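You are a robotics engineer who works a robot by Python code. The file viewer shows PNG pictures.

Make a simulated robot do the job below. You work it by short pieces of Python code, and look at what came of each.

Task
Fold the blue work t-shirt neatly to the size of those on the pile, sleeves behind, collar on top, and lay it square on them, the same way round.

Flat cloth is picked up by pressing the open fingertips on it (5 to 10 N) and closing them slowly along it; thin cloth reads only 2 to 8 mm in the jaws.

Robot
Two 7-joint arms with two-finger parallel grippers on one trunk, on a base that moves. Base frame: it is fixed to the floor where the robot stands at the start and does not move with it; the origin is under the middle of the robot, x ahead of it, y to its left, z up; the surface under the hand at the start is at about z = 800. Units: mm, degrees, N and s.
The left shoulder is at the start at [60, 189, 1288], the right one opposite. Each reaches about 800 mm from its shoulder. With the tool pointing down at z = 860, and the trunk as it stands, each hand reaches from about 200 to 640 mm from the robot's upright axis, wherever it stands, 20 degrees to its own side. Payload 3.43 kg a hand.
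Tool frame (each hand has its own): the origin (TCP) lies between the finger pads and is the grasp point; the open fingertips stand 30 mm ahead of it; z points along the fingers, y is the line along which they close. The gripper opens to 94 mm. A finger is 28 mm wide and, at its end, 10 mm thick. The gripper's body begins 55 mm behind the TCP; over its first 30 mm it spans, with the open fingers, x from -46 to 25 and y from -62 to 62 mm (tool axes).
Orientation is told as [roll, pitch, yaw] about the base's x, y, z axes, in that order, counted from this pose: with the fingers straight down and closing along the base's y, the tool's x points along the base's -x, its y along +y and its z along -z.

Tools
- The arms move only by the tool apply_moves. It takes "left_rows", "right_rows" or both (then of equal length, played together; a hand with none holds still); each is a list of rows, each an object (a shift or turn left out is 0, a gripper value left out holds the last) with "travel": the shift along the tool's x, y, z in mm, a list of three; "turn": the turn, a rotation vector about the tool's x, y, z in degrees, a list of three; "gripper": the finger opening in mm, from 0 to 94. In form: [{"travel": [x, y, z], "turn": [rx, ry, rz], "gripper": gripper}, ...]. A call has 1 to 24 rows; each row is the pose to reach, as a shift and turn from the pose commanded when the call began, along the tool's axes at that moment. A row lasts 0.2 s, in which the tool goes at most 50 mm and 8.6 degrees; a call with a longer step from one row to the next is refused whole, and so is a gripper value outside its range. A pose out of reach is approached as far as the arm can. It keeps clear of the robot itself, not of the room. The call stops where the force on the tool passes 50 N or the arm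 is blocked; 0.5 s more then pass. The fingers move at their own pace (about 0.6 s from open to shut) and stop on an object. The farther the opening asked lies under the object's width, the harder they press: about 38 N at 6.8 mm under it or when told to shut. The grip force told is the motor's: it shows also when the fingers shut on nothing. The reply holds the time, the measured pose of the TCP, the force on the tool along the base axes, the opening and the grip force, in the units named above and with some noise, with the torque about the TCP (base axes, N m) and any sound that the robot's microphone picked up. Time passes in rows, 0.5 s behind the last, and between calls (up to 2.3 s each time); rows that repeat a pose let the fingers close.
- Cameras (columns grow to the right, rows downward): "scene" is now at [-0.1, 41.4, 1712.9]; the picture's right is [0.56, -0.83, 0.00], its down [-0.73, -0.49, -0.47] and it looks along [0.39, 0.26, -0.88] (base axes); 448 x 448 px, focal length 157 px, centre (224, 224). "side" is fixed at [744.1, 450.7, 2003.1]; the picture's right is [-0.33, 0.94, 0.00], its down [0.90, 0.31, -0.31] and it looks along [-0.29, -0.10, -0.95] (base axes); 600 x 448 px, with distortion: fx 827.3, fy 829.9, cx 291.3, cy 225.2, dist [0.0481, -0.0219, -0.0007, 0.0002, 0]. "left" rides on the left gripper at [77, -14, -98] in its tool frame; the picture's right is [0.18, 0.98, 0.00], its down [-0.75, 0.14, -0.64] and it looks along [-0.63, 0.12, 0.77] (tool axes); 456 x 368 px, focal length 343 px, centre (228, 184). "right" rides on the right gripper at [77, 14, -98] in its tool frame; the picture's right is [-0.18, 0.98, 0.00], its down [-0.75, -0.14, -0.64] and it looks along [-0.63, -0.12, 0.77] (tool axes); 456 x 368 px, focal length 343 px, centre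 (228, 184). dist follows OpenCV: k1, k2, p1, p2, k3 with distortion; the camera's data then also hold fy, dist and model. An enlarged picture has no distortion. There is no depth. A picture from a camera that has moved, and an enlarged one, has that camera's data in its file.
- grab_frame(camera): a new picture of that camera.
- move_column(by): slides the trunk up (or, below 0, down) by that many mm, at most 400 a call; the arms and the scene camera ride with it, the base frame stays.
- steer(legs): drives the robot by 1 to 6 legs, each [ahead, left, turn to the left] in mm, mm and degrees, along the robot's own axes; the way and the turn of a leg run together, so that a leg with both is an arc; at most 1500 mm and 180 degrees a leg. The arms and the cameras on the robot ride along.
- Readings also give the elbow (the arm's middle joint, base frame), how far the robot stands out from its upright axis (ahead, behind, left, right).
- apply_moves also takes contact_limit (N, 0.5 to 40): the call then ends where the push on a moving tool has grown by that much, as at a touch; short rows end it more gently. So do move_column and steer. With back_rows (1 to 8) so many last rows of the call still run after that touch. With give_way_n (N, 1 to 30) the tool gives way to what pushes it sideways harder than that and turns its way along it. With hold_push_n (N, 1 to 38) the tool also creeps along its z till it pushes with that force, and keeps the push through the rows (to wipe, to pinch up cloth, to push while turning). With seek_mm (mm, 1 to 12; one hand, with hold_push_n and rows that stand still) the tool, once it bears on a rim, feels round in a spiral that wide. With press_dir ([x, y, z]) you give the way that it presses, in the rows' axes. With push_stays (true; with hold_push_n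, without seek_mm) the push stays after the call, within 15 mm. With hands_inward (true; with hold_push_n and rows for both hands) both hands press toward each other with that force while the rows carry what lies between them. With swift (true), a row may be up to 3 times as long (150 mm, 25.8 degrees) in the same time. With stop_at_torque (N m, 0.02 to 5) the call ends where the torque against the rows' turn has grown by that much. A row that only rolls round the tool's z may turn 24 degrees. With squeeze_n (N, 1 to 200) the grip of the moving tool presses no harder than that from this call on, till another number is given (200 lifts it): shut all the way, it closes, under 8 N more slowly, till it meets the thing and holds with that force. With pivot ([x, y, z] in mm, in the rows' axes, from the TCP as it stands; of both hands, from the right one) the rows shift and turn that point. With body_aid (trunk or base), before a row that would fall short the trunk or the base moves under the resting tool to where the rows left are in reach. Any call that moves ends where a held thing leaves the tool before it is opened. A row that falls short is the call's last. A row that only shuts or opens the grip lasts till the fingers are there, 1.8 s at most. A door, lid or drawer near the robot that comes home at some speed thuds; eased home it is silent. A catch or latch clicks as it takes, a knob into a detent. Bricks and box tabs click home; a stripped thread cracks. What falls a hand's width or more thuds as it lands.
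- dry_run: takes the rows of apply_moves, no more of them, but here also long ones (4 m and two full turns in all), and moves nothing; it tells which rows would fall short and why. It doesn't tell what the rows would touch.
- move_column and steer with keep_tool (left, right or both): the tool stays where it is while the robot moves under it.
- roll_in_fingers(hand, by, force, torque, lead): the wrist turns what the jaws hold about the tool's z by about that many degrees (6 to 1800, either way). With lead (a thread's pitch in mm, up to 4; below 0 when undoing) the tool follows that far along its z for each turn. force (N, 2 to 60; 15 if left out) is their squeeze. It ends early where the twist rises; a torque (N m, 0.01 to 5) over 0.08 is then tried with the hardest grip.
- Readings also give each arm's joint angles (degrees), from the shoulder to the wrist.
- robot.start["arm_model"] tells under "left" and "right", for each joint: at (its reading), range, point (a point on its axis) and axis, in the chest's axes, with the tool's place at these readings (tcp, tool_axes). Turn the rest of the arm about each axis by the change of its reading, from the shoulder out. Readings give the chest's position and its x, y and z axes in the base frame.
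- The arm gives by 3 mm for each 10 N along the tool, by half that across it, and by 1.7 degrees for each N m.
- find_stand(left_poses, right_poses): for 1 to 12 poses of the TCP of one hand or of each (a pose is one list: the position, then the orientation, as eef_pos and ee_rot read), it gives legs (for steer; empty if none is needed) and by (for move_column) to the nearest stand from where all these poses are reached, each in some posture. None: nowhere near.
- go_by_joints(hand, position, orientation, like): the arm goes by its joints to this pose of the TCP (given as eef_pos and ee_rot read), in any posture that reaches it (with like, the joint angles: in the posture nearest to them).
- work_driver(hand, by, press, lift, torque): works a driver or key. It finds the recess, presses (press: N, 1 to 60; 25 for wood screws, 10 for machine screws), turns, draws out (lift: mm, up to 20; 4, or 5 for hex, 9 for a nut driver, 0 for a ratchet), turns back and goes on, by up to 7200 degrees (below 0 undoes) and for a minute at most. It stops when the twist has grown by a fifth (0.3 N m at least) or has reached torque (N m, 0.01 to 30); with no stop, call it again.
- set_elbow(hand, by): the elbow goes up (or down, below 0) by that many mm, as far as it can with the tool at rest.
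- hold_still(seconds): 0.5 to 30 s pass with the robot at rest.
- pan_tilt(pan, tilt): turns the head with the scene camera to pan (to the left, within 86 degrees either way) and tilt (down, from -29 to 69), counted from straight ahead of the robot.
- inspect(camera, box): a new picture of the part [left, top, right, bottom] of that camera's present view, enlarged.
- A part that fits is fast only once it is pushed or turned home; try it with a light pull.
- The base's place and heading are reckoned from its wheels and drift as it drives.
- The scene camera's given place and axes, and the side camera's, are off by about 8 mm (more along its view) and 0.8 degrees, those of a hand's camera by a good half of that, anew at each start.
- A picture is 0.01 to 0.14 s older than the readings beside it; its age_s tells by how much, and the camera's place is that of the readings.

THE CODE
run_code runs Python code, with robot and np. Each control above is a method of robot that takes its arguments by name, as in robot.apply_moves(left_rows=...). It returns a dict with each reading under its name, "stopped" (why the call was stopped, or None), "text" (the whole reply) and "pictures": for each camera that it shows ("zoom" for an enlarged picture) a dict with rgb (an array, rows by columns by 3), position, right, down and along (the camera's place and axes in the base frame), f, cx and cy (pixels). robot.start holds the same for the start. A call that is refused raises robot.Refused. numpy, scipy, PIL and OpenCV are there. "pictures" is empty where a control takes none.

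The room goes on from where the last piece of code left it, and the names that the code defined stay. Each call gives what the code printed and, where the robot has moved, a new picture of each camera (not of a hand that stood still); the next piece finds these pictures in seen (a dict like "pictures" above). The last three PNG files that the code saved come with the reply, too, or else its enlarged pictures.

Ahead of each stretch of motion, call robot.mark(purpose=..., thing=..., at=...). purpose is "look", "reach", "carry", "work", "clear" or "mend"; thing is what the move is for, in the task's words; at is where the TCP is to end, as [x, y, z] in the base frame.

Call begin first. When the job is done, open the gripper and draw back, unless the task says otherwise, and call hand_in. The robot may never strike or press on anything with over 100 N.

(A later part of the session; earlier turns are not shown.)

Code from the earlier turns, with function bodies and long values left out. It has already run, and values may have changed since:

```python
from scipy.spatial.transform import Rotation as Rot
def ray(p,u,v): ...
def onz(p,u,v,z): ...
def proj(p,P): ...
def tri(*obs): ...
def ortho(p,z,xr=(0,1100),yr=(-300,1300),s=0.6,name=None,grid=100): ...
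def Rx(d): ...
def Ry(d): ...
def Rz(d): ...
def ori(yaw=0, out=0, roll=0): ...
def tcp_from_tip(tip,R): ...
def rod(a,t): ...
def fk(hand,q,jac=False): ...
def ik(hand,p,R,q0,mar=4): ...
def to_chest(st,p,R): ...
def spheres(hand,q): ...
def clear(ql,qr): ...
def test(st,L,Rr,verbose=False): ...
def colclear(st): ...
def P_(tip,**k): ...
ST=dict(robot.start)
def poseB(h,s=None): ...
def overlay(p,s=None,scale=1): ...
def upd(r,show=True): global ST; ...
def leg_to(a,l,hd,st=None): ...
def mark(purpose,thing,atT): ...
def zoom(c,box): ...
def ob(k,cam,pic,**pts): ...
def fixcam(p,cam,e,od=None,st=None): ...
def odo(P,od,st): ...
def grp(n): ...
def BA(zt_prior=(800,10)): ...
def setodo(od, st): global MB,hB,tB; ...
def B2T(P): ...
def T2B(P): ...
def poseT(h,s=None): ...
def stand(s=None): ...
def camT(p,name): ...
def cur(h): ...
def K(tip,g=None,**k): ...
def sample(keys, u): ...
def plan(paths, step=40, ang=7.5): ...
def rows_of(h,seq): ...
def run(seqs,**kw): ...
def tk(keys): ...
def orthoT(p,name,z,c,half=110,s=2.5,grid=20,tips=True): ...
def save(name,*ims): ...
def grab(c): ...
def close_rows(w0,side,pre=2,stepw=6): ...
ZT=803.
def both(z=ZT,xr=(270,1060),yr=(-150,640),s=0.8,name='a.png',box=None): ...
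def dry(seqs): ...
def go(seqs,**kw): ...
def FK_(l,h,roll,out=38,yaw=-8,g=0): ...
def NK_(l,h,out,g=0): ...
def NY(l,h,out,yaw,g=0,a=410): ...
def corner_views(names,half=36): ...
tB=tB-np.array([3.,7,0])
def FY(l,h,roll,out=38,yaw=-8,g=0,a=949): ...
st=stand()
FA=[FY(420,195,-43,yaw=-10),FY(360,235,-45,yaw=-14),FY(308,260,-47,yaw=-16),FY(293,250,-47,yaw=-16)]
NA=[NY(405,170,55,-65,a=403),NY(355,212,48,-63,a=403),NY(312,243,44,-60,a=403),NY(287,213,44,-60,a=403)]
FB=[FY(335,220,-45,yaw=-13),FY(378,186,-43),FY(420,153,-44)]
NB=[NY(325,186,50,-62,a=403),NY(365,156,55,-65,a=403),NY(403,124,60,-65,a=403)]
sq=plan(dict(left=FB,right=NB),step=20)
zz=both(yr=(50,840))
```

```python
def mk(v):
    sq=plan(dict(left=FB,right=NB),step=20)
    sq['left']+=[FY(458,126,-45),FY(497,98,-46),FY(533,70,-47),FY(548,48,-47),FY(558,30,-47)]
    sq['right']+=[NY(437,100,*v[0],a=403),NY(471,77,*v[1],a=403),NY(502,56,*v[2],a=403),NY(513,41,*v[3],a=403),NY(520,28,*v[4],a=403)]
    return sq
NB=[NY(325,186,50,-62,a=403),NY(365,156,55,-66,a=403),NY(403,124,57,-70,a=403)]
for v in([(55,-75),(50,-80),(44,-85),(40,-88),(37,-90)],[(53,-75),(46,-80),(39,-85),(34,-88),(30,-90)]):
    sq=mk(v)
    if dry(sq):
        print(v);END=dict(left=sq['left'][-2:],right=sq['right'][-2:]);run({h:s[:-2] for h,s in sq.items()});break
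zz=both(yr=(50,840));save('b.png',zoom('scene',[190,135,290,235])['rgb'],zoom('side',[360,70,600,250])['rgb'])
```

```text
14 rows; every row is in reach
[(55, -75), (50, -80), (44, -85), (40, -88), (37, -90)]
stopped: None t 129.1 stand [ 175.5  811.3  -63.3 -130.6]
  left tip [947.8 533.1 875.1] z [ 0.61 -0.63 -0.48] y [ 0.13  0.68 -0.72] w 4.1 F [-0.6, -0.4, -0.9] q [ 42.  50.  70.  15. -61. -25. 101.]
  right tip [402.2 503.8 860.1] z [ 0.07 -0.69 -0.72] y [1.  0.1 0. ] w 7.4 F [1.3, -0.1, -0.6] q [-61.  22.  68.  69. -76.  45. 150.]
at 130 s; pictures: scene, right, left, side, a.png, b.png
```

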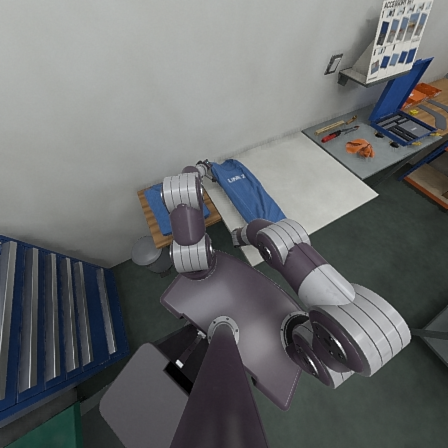

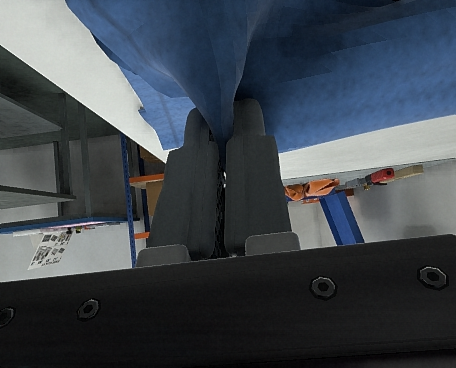

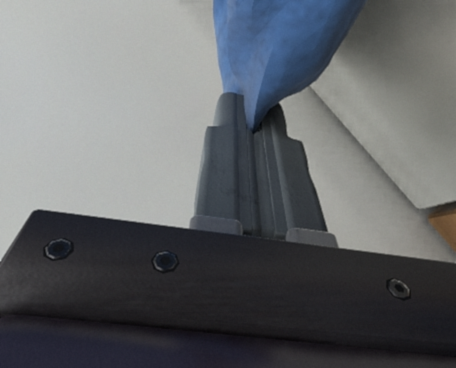

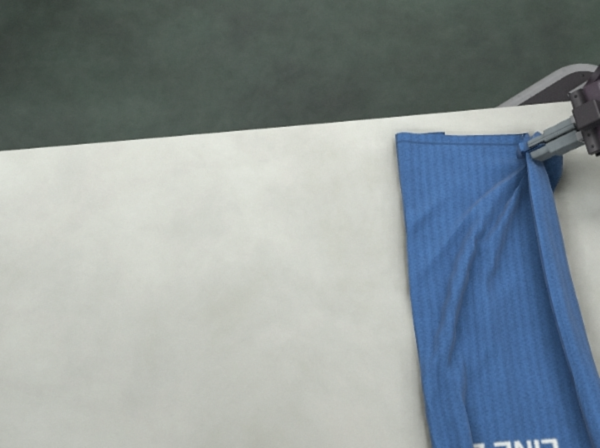

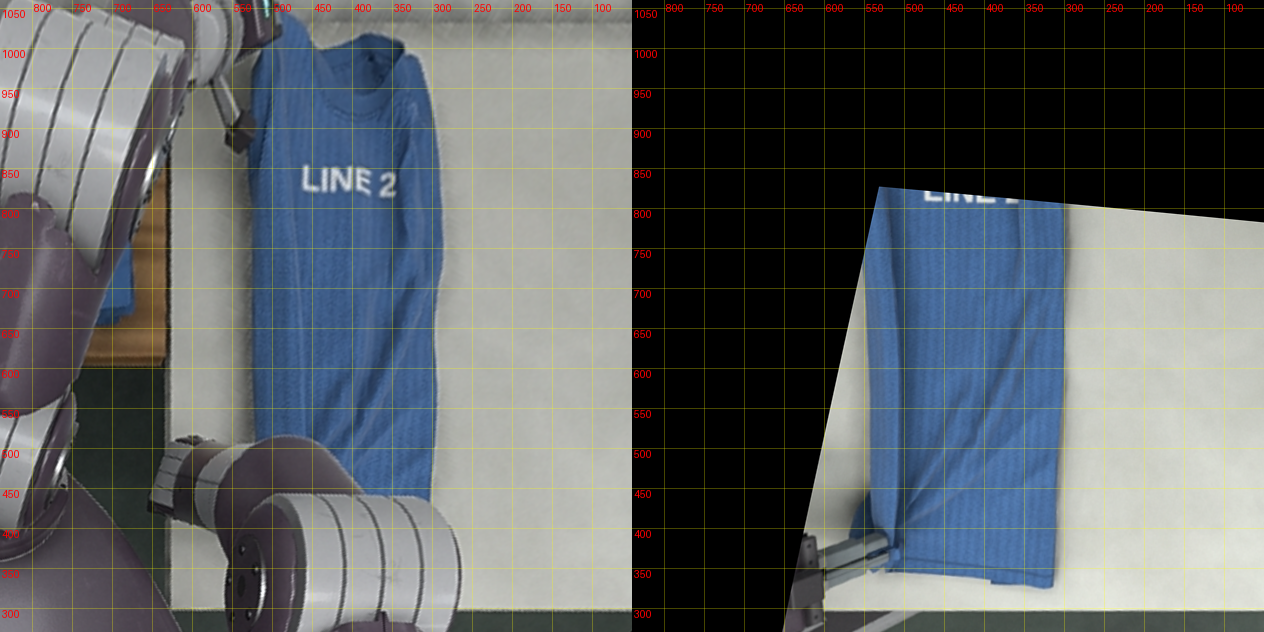

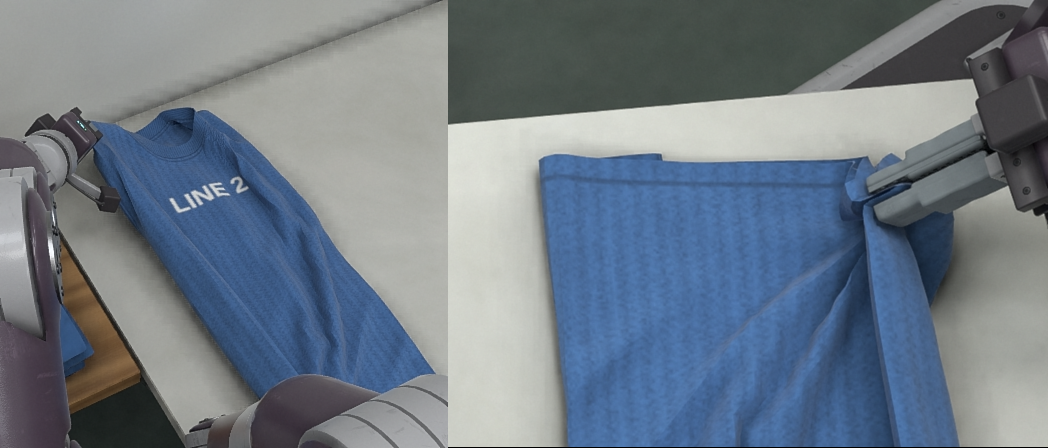

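```python
go(plan(dict(left=[FY(550,48,-47),FY(562,30,-45)],right=[NY(517,41,39,-88,a=407),NY(527,26,35,-90,a=409)]),step=15))
zz=both(yr=(50,840));save('b.png',zoom('scene',[185,135,285,235])['rgb'],zoom('side',[360,70,600,250])['rgb'])
```

```text
4 rows; every row is in reach
stopped: None t 131.2 stand [ 175.5  811.3  -63.3 -129.1]
  left tip [949.7 562.  833.2] z [ 0.61 -0.62 -0.5 ] y [ 0.14  0.7  -0.7 ] w 4.1 F [-0.2, -0.4, -0.3] q [ 45.  57.  66.  15. -59. -28.  95.]
  right tip [409.7 526.1 830. ] z [-0.   -0.58 -0.82] y [ 1. -0.  0.] w 7.4 F [0.5, -0.4, 0.5] q [-61.  30.  62.  66. -63.  40. 144.]
at 132 s; pictures: scene, right, left, side, a.png, b.png
```

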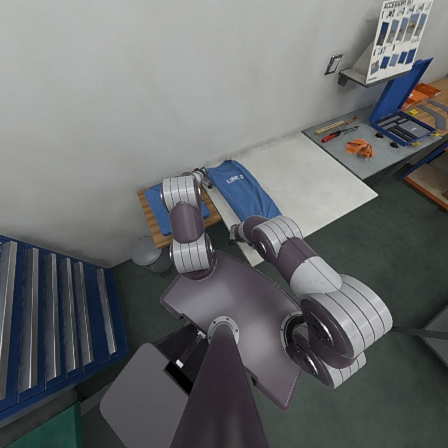

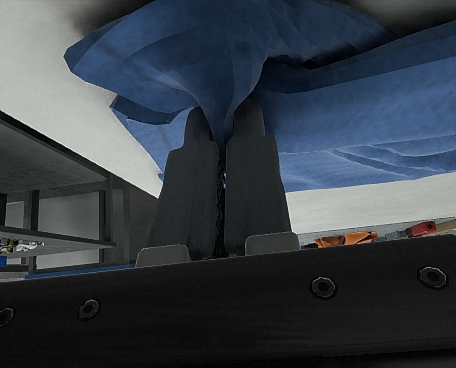

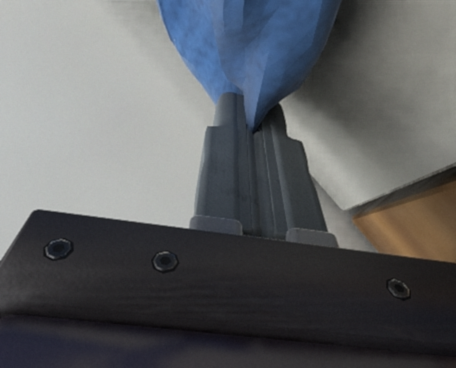

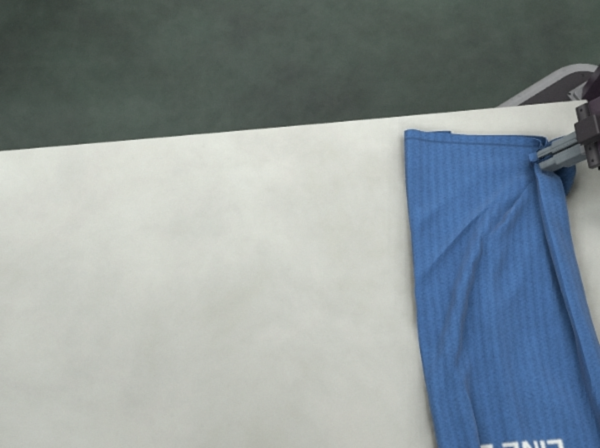

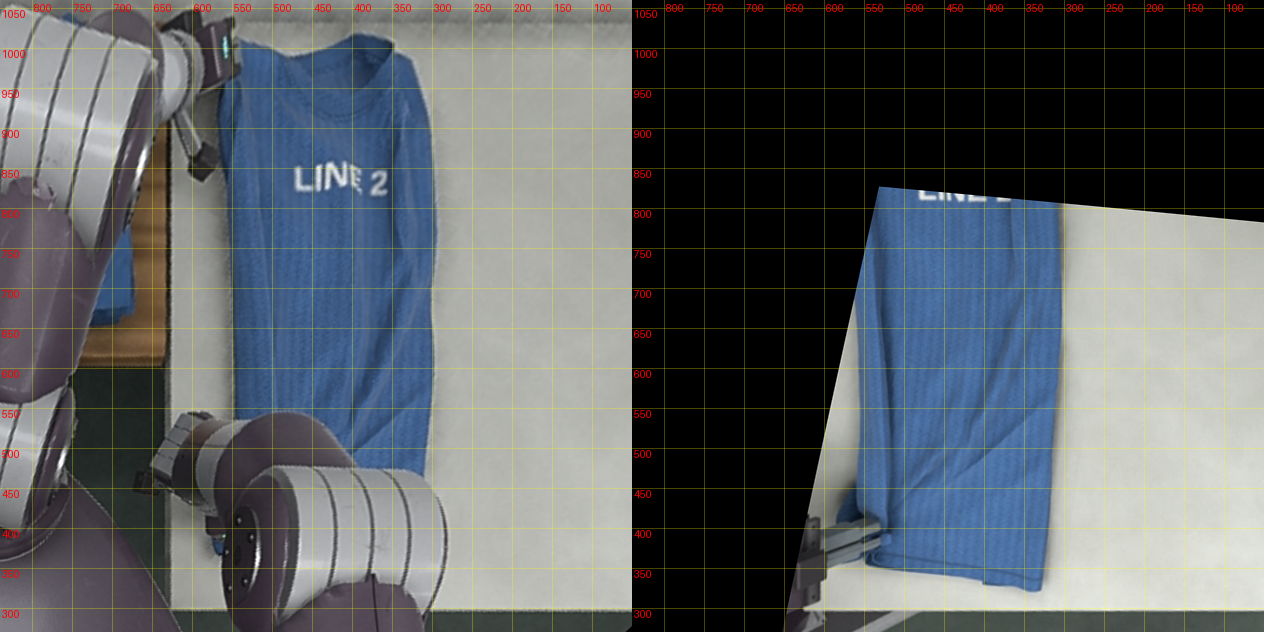

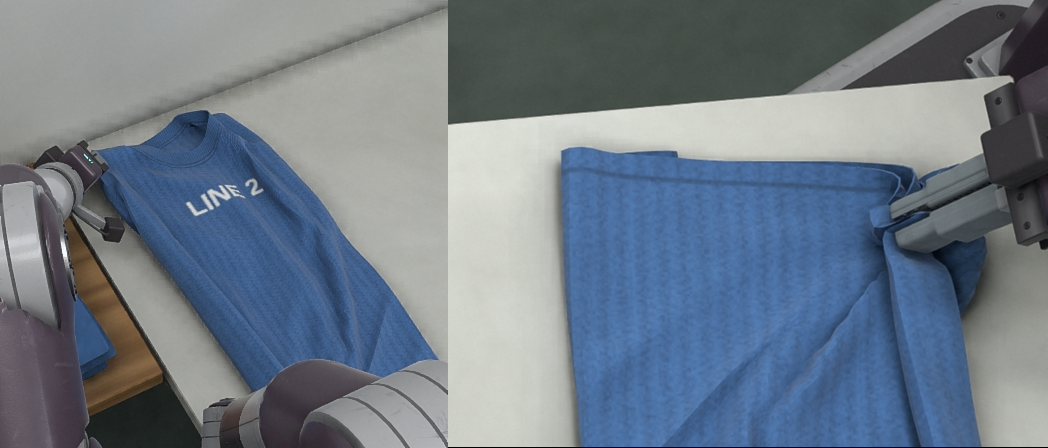

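```python
mark('clear','let go of the turned-over t-shirt',tcp_from_tip((930,590,ZT+130),ori(yaw=-8,out=35,roll=-25)))
L=[FY(564,26,-42),FY(562,30,-42,g=22),FY(562,34,-42,g=42),FY(563,35,-42,g=42),FY(590,52,-42,g=42,a=935),FY(590,140,-22,out=32,g=50,a=880)]
Rr=[NY(528,22,35,-90,a=409),NY(528,22,35,-90,g=35,a=396),NY(528,22,35,-90,g=66,a=381),NY(528,23,35,-90,g=66,a=381),NY(535,55,26,-90,g=66,a=385),NY(470,140,5,-75,g=66,a=400)]
go(plan(dict(left=L,right=Rr),step=28))
zz=both(yr=(50,840));save('b.png',zoom('scene',[185,135,305,255])['rgb'],zoom('side',[360,70,600,250])['rgb'])
```

```text
11 rows; every row is in reach
stopped: None t 134.6 stand [ 175.5  811.3  -63.3 -129.1]
  left tip [879.8 589.6 942.6] z [ 0.52 -0.38 -0.76] y [ 0.14  0.92 -0.36] w 51.1 F [0.2, -0.1, -0.5] q [ 40.  22.  54.  65. -82.  -8. 107.]
  right tip [399.4 469.8 942.3] z [ 0.02 -0.09 -1.  ] y [ 0.97  0.26 -0.01] w 66.2 F [0.1, 0.1, 0.1] q [-36.  24.  30.  89.  -7.  34.  53.]
at 135 s; pictures: scene, right, left, side, a.png, b.png
```

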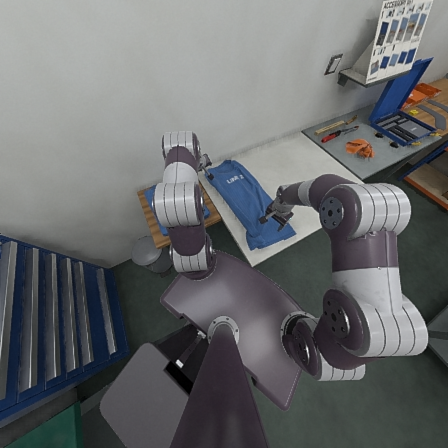

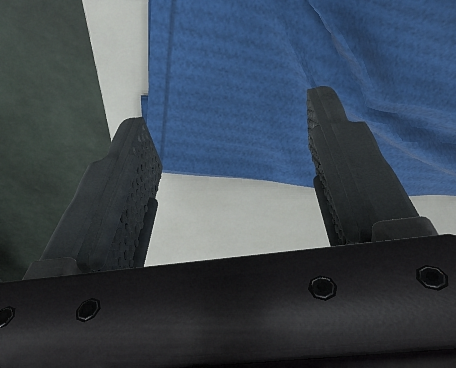

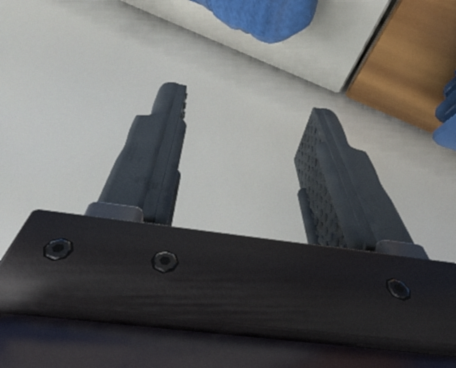

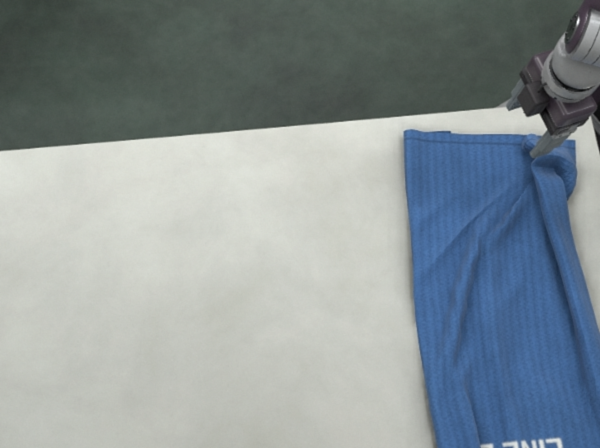

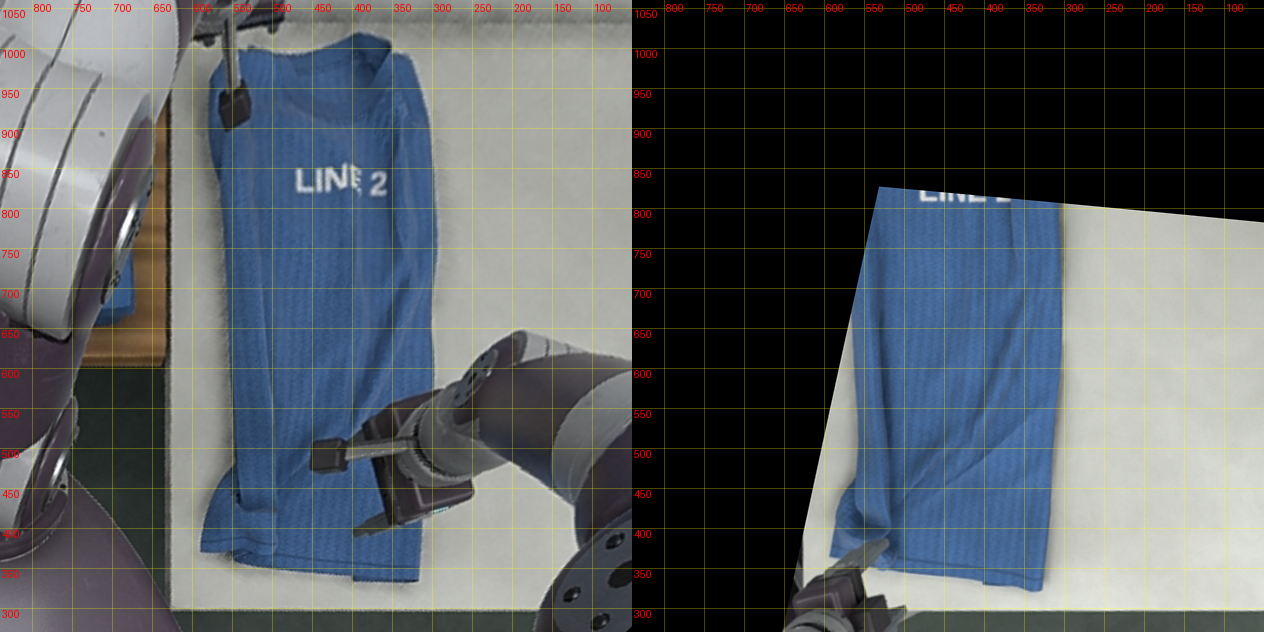

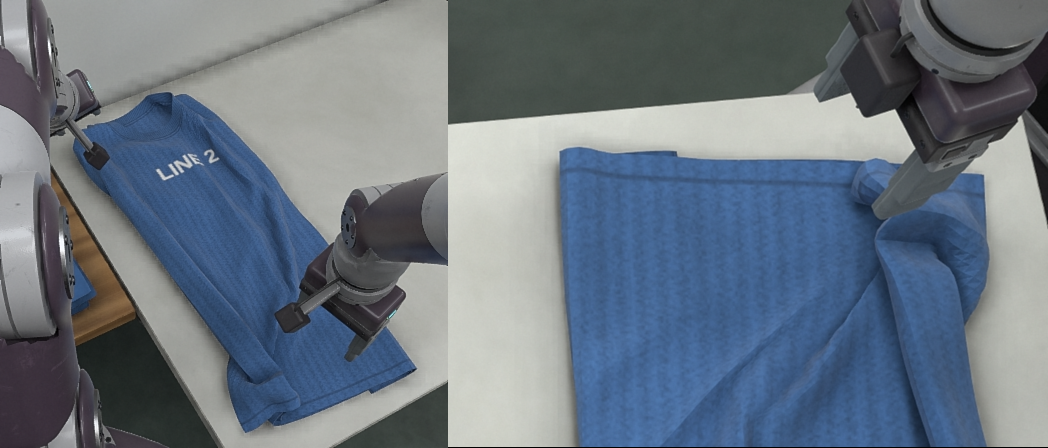

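```python
za_=zoom('scene',[228,205,288,265]);zb_=zoom('scene',[212,172,277,237]);zc_=zoom('scene',[198,148,258,208])
save('a.png',za_['rgb'],zb_['rgb'],zc_['rgb'])
save('b.png',zoom('side',[480,120,600,230])['rgb'],zoom('side',[400,220,600,448])['rgb'])
```

```text
at 135 s; pictures: a.png, b.png
```

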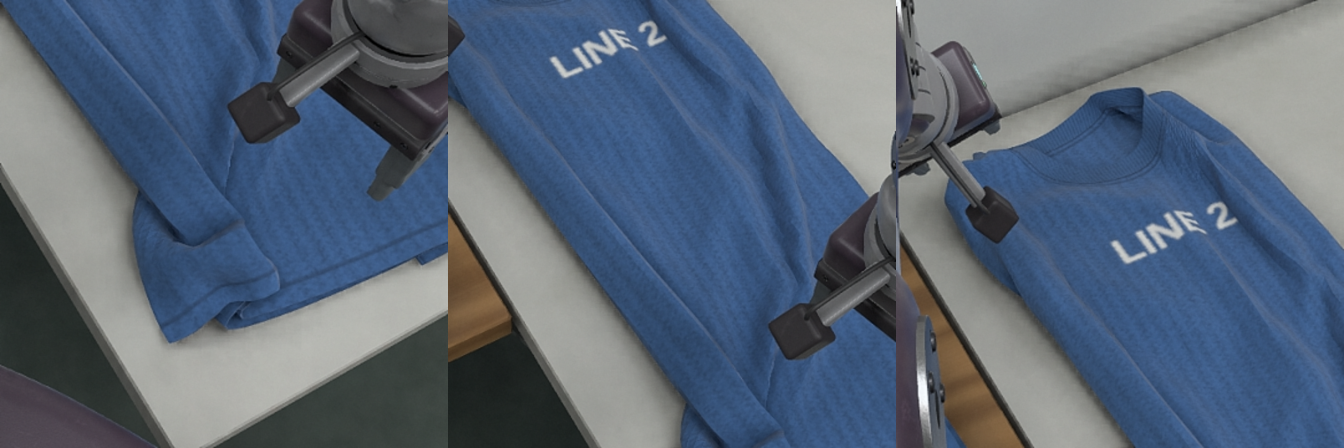

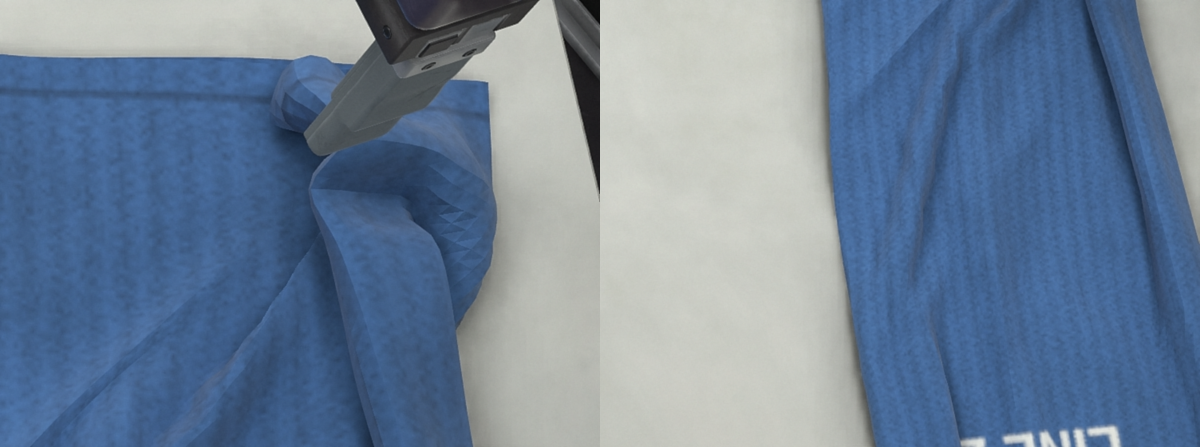

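```python
def spread(h,side=1,w0=6,w1=94,push=5,pre=6,stepw=8,extra=None):
    ws=list(np.arange(max(w0+stepw,16),w1,stepw))+[w1]
    rows=[dict(travel=[0,0,0])]*pre+[dict(travel=[0,side*float(w-w0-stepw/2)/2,0],gripper=float(w)) for w in ws]+[dict(travel=[0,side*(w1-w0)/2,0],gripper=w1)]
    return upd(robot.apply_moves(**{h+'_rows':rows},hold_push_n=push))
ks=dict(yaw=3,roll=4)
mark('mend','turn the rolled-back edge out flat',tcp_from_tip((470,532,ZT+6),ori(**ks)))
go(plan(dict(right=[K((468,484,ZT+45),6,**ks),K((470,488,ZT+15),6,**ks)]),step=35))
spread('right')
zz=both(yr=(50,840));save('b.png',zoom('scene',[222,195,297,270])['rgb'],zoom('side',[400,100,600,300])['rgb'])
```

```text
12 rows; every row is in reach
stopped: None t 137.5 stand [ 175.5  811.3  -63.3 -129. ]
  left tip [880.3 589.5 942.5] z [ 0.52 -0.38 -0.76] y [ 0.14  0.92 -0.36] w 51.1 F [-0.1, -0.1, -0.3] q [ 40.  21.  54.  65. -82.  -8. 107.]
  right tip [471.1 488.4 818.4] z [-0.    0.07 -1.  ] y [-0.05  1.    0.07] w 6.5 F [-0.3, 0.2, 0.2] q [-38.  53.  25.  65.   6.  38. -33.]
stopped: None t 141.6 stand [ 175.5  811.3  -63.3 -129.3]
  left tip [880.1 589.5 942.8] z [ 0.52 -0.38 -0.76] y [ 0.14  0.92 -0.36] w 51.1 F [0.1, -0.1, -0.2] q [ 40.  22.  54.  65. -82.  -8. 107.]
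  right tip [469.1 532.3 808.7] z [ 0.01  0.07 -1.  ] y [-0.05  1.    0.06] w 94.0 F [1.0, -1.2, 5.0] q [-43.  51.  28.  69.   7.  33. -29.]
at 142 s; pictures: scene, right, side, a.png, b.png
```

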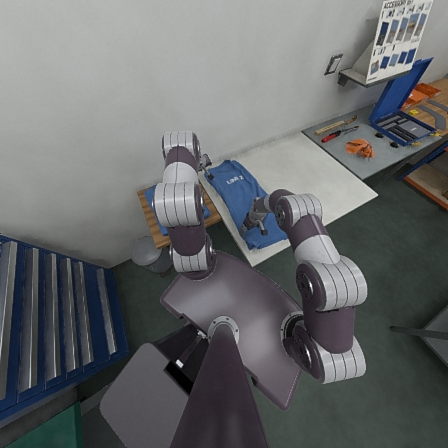

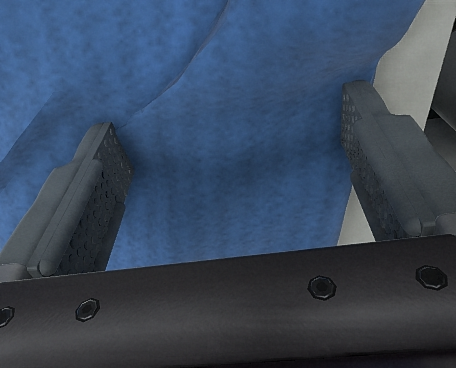

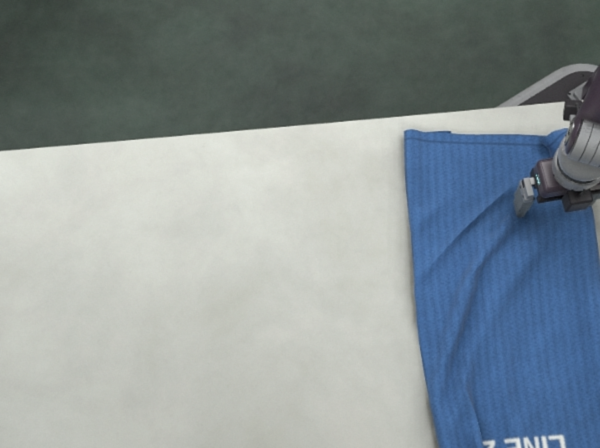

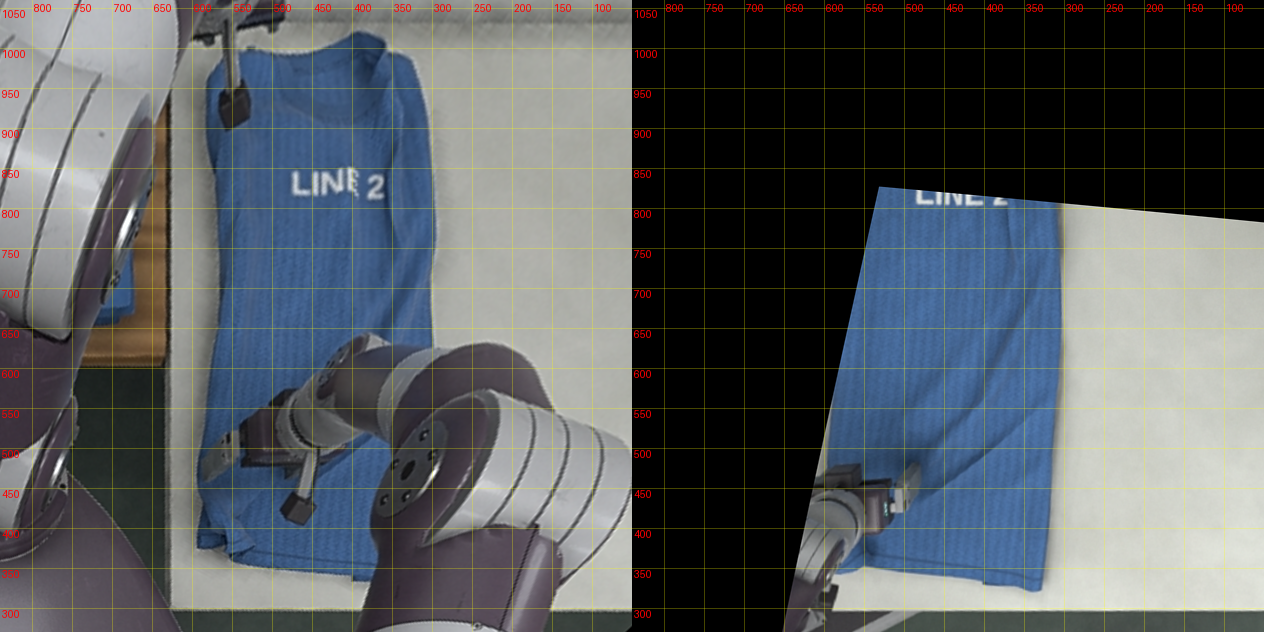

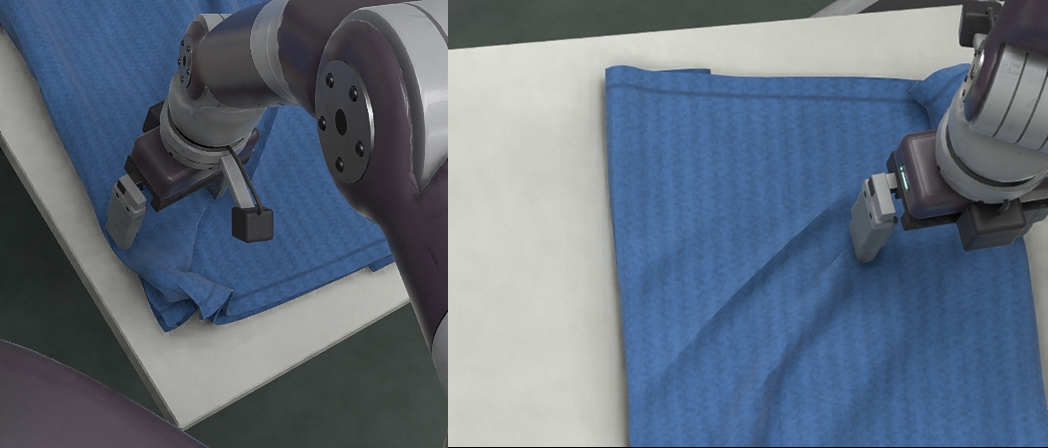

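```python
ks=dict(yaw=0,roll=4)
mark('mend','turn the hem corner out flat',tcp_from_tip((378,545,ZT+6),ori(**ks)))
go(plan(dict(right=[K((469,530,ZT+35),94,yaw=3,roll=4),K((420,505,ZT+65),40,**ks),K((388,500,ZT+55),6,**ks)]),step=35))
za_=zoom('scene',[228,210,283,265]);zr_=grab('right')
save('a.png',za_['rgb'],zoom('side',[480,100,600,220])['rgb'])
save('b.png',orthoT(za_,'scene',812,(400,545),half=90,s=3,grid=20),orthoT(zr_,'right',812,(400,545),half=90,s=3,grid=20))
```

```text
4 rows; every row is in reach
stopped: None t 143.1 stand [ 175.5  811.3  -63.3 -129.3]
  left tip [879.9 589.5 942.8] z [ 0.52 -0.38 -0.76] y [ 0.14  0.92 -0.36] w 51.1 F [0.1, -0.3, -0.5] q [ 40.  22.  54.  65. -82.  -8. 107.]
  right tip [387.5 500.4 857.2] z [-0.    0.08 -1.  ] y [-0.    1.    0.08] w 5.9 F [-0.1, 0.0, 0.2] q [-34.  34.  34.  85.   8.  29. -36.]
at 143 s; pictures: scene, right, side, a.png, b.png
```

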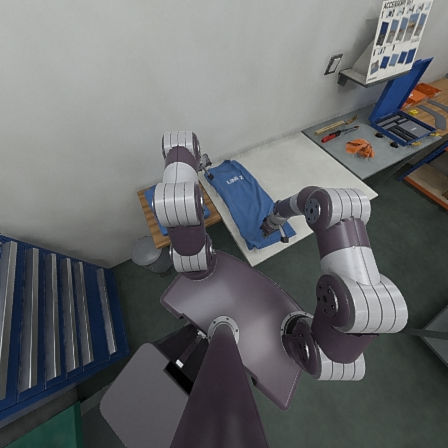

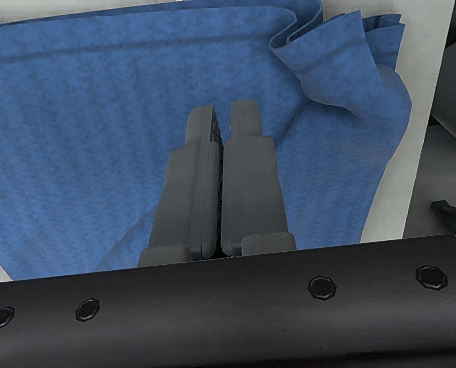

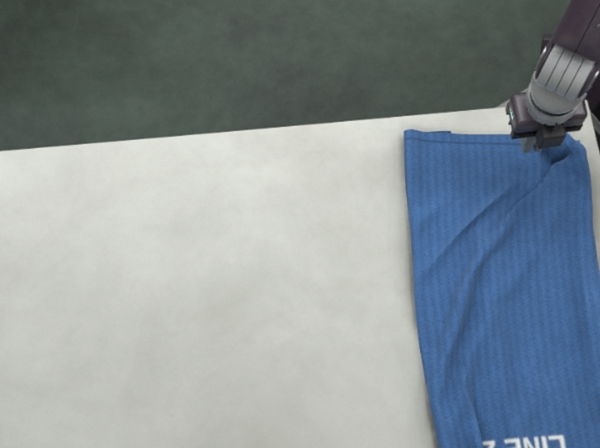

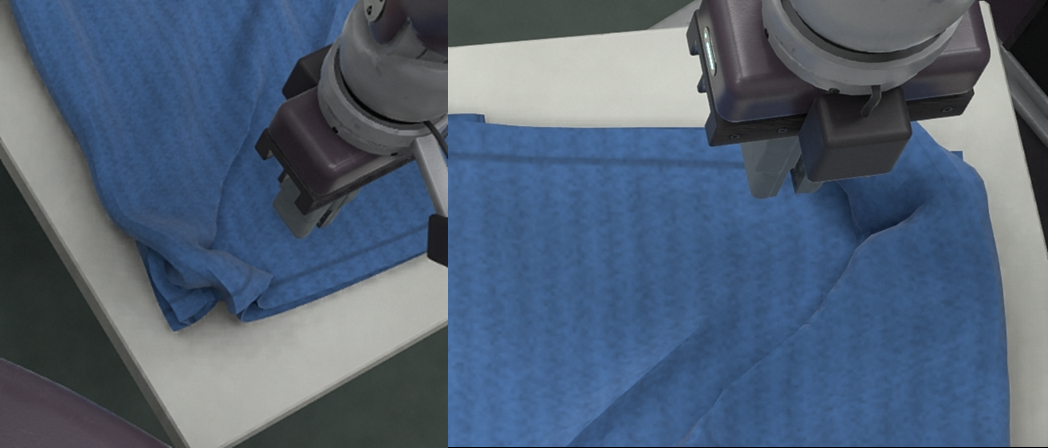

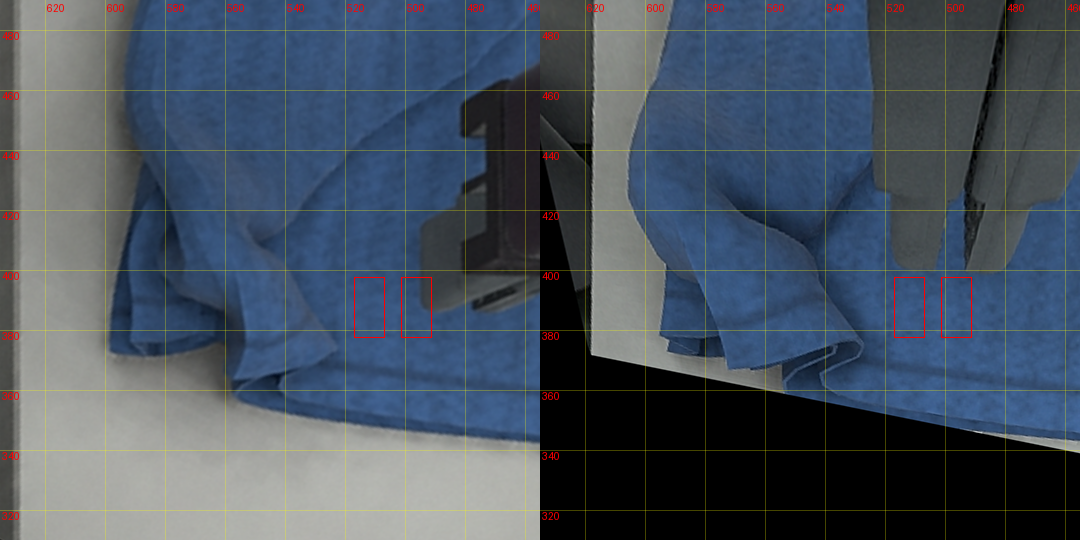

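```python
ks=dict(yaw=-8,roll=5)
go(plan(dict(right=[K((386,509,ZT+14),6,**ks)]),step=25))
spread('right',w1=86)
t,R,w=cur('right')
go(plan(dict(right=[K((t[0],t[1],ZT+30),86,**ks),K((410,470,ZT+110),50,yaw=-10)]),step=40))
zz=both(yr=(50,840));za_=zoom('scene',[228,210,283,265])
save('b.png',za_['rgb'],zoom('side',[480,100,600,220])['rgb'])
```

```text
2 rows; every row is in reach
stopped: None t 144.0 stand [ 175.5  811.3  -63.3 -129.3]
  left tip [880.1 589.6 942.9] z [ 0.52 -0.38 -0.76] y [ 0.14  0.92 -0.36] w 51.1 F [0.1, 0.1, -0.2] q [ 40.  22.  54.  65. -82.  -8. 107.]
  right tip [385.5 508.9 816.8] z [-0.01  0.08 -1.  ] y [0.13 0.99 0.08] w 5.9 F [-0.2, 0.0, 0.4] q [-35.  39.  36.  83.  10.  25. -29.]
stopped: None t 147.8 stand [ 175.5  811.3  -63.3 -129.4]
  left tip [880.2 589.6 942.6] z [ 0.52 -0.38 -0.76] y [ 0.14  0.92 -0.36] w 51.1 F [0.1, 0.0, -0.2] q [ 40.  22.  54.  65. -82.  -8. 107.]
  right tip [391.3 549.2 808.2] z [-0.01  0.08 -1.  ] y [0.14 0.99 0.08] w 86.0 F [0.0, -1.1, 3.4] q [-41.  39.  37.  84.  11.  22. -25.]
4 rows; every row is in reach
stopped: None t 149.1 stand [ 175.5  811.3  -63.3 -129.4]
  left tip [880.  589.5 942.9] z [ 0.52 -0.38 -0.76] y [ 0.14  0.92 -0.36] w 51.1 F [0.2, -0.2, -0.1] q [ 40.  22.  54.  65. -82.  -8. 107.]
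  right tip [409.5 470.  912.1] z [-0.  0. -1.] y [0.17 0.99 0.  ] w 49.9 F [-0.1, 0.2, 0.3] q [-34.  31.  29.  84.   0.  36. -19.]
at 149 s; pictures: scene, right, side, a.png, b.png
```

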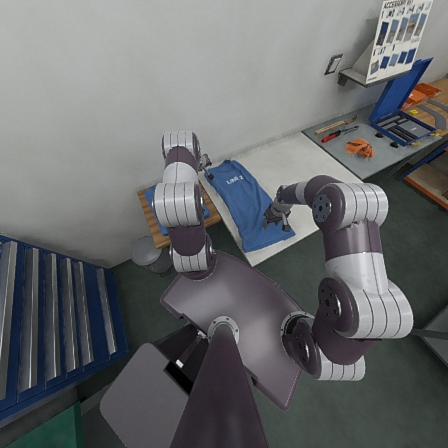

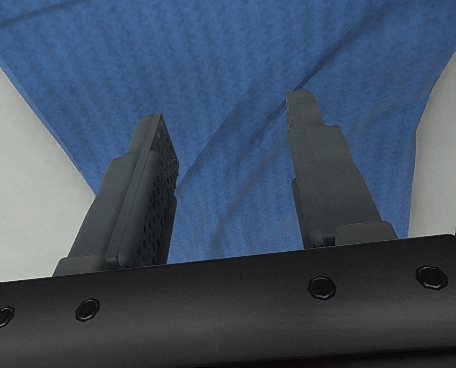

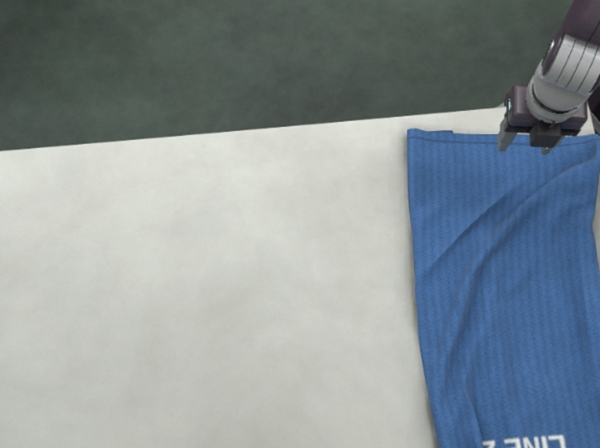

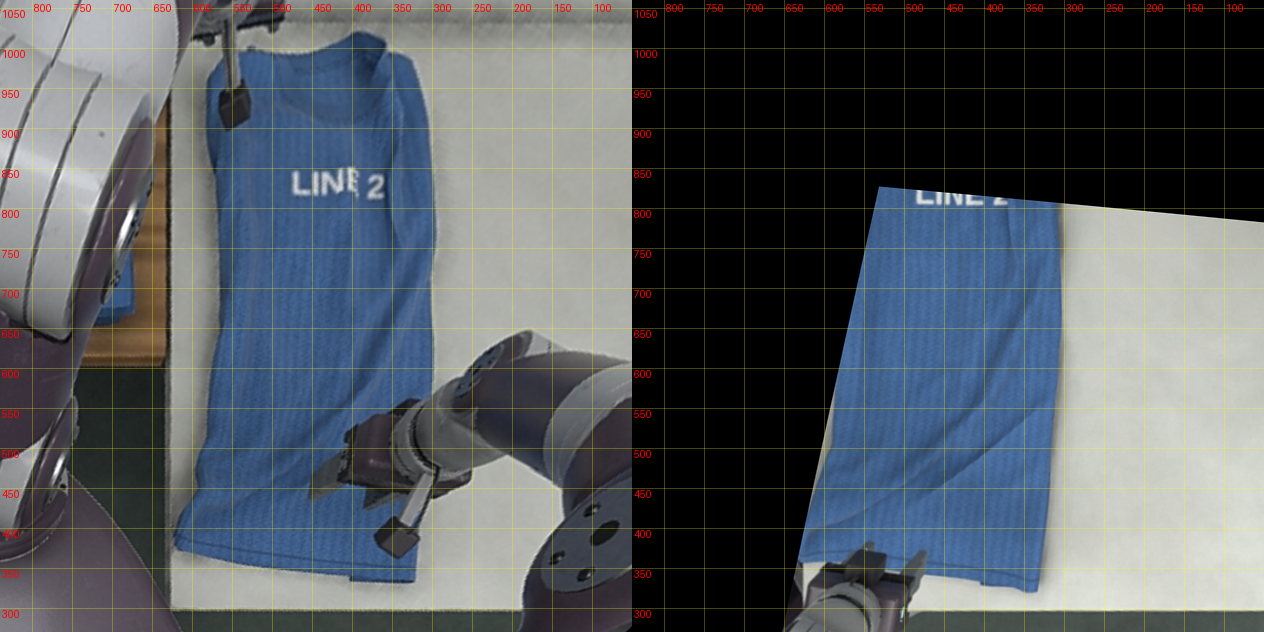

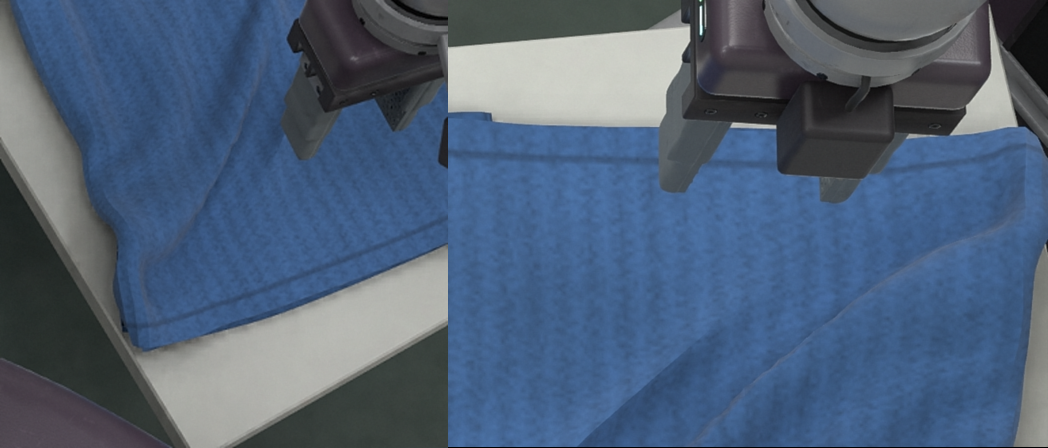

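```python
mark('reach','side edges of the t-shirt at mid-length',(653,553,ZT+150))
lg=leg_to(185,440,0);print(lg)
r=upd(robot.steer(legs=[lg]))
kL=dict(yaw=-90);kR=dict(yaw=90)
sq=plan(dict(left=[K((640,720,ZT+150),72,yaw=-50,out=10),K((630,640,ZT+130),72,yaw=-90)],right=[K((610,330,ZT+135),72,yaw=75),K((630,245,ZT+130),72,yaw=90)]),step=45)
print(cur('left')[1].round(2),cur('right')[1].round(2));dry(sq)
```

```text
[213.6, -327.5, 63.3]
stopped: None t 152.3 stand [ 190.3  445.3    1.6 -129.1]
  left tip [691.5 985.  942.4] z [ 0.57  0.31 -0.76] y [-0.77  0.52 -0.36] w 51.1 F [0.2, 0.0, 0.0] q [ 40.  22.  54.  65. -82.  -8. 107.]
  right tip [599.6 508.5 911.4] z [-0. -0. -1.] y [-0.82  0.58  0.  ] w 49.9 F [-0.2, -0.1, 0.3] q [-34.  31.  29.  84.   0.  36. -19.]
[[-0.28 -0.77  0.57]
 [-0.79  0.52  0.31]
 [-0.54 -0.36 -0.76]] [[-0.58 -0.82 -0.  ]
 [-0.82  0.58 -0.  ]
 [ 0.    0.   -1.  ]]
22 rows; left hand would fall short: row 18, 19, 20, 21, 22 (row 18: joint 5 at its end (1 is at the shoulder); short by 11.0 mm and 6.0 degrees; another posture of the arm reaches the last pose; with body_aid the robot looks for a place from which the rows are in reach)
at 152 s; pictures: scene, right, left, side
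```

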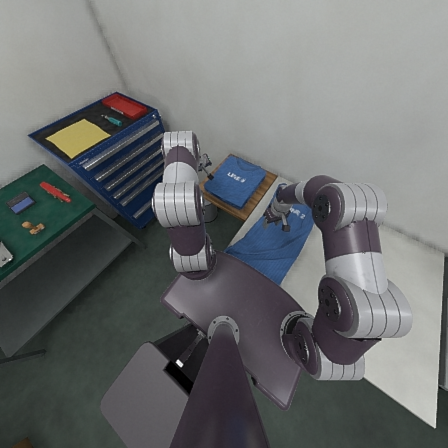

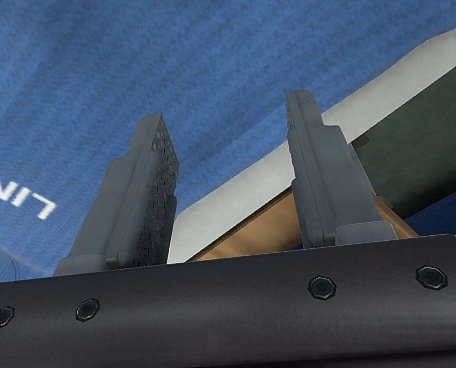

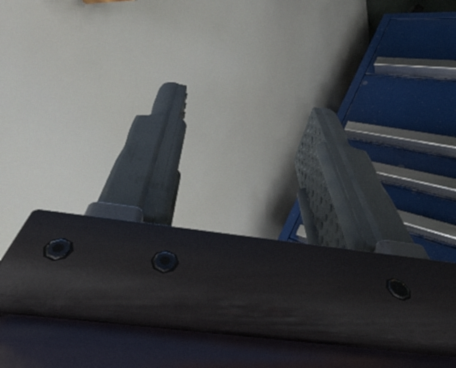

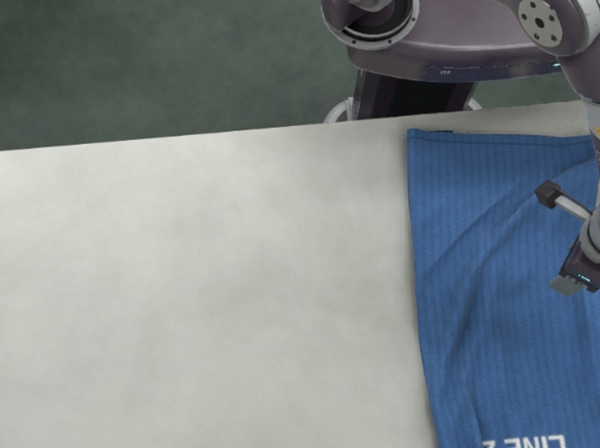

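```python
def jpath(h,key,seed,n):
    st=stand();q0=np.array(ST[h+'_joint angles']);q1,e=ik(h,*to_chest(st,tcp_from_tip(*key[:2]),key[1]),seed);print(h,q1.round(),round(e,1))
    def W(q):
        t,R,_=fk(h,q);Rh=Rz(st[2]);p=Rh@t+np.array([st[0],st[1],1288+st[3]]);R=Rh@R;return p+30*R[:,2],R
    c=cur(h);t0,R0_=W(q0);dt=c[0]-t0;dR=Rot.from_matrix(c[1]@R0_.T).as_rotvec();out=[]
    for s in np.linspace(0,1,n+1)[1:]:
        t,R=W(q0*(1-s)+q1*s);out.append((t+dt*(1-s),Rot.from_rotvec(dR*(1-s)).as_matrix()@R,c[2]*(1-s)+key[2]*s))
    return out
n=22
sq=dict(left=jpath('left',K((635,650,ZT+125),72,yaw=-90),[0,40,30,75,0,35,-90],n))
ks_=[cur('right'),K((630,235,ZT+125),72,yaw=90)];sq['right']=[sample(ks_,min(1,(i+1)/12)) for i in range(n)]
print(np.array([s[0] for s in sq['left']]).round()[::3]);print(max(np.degrees(Rot.from_matrix(a[1]@b[1].T).magnitude()) for a,b in zip(sq['left'][1:],sq['left'][:-1])))
go(sq)
zz=both(yr=(200,1020));save('b.png',zz['rgb'])
```

```text
left [  1.  22.  34.  90.   0.  34. -92.] 0.2
[[697. 977. 943.]
 [707. 949. 944.]
 [711. 914. 941.]
 [708. 873. 936.]
 [698. 825. 931.]
 [683. 771. 927.]
 [661. 712. 925.]
 [635. 650. 928.]]
8.242800617527278
22 rows; every row is in reach
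stopped: None t 157.8 stand [ 190.3  445.3    1.6 -129.1]
  left tip [635.7 649.3 928.2] z [ 0.01  0.   -1.  ] y [1.   0.   0.01] w 72.2 F [0.4, 0.0, 0.0] q [  0.  44.  -9. 116.  -0.  28. -92.]
  right tip [630.9 233.5 928.1] z [ 0.    0.01 -1.  ] y [-1.  0. -0.] w 71.8 F [0.0, 0.0, 0.1] q [  5.  20.  32.  95.   1.  32. -94.]
at 158 s; pictures: scene, right, left, side, a.png, b.png
```

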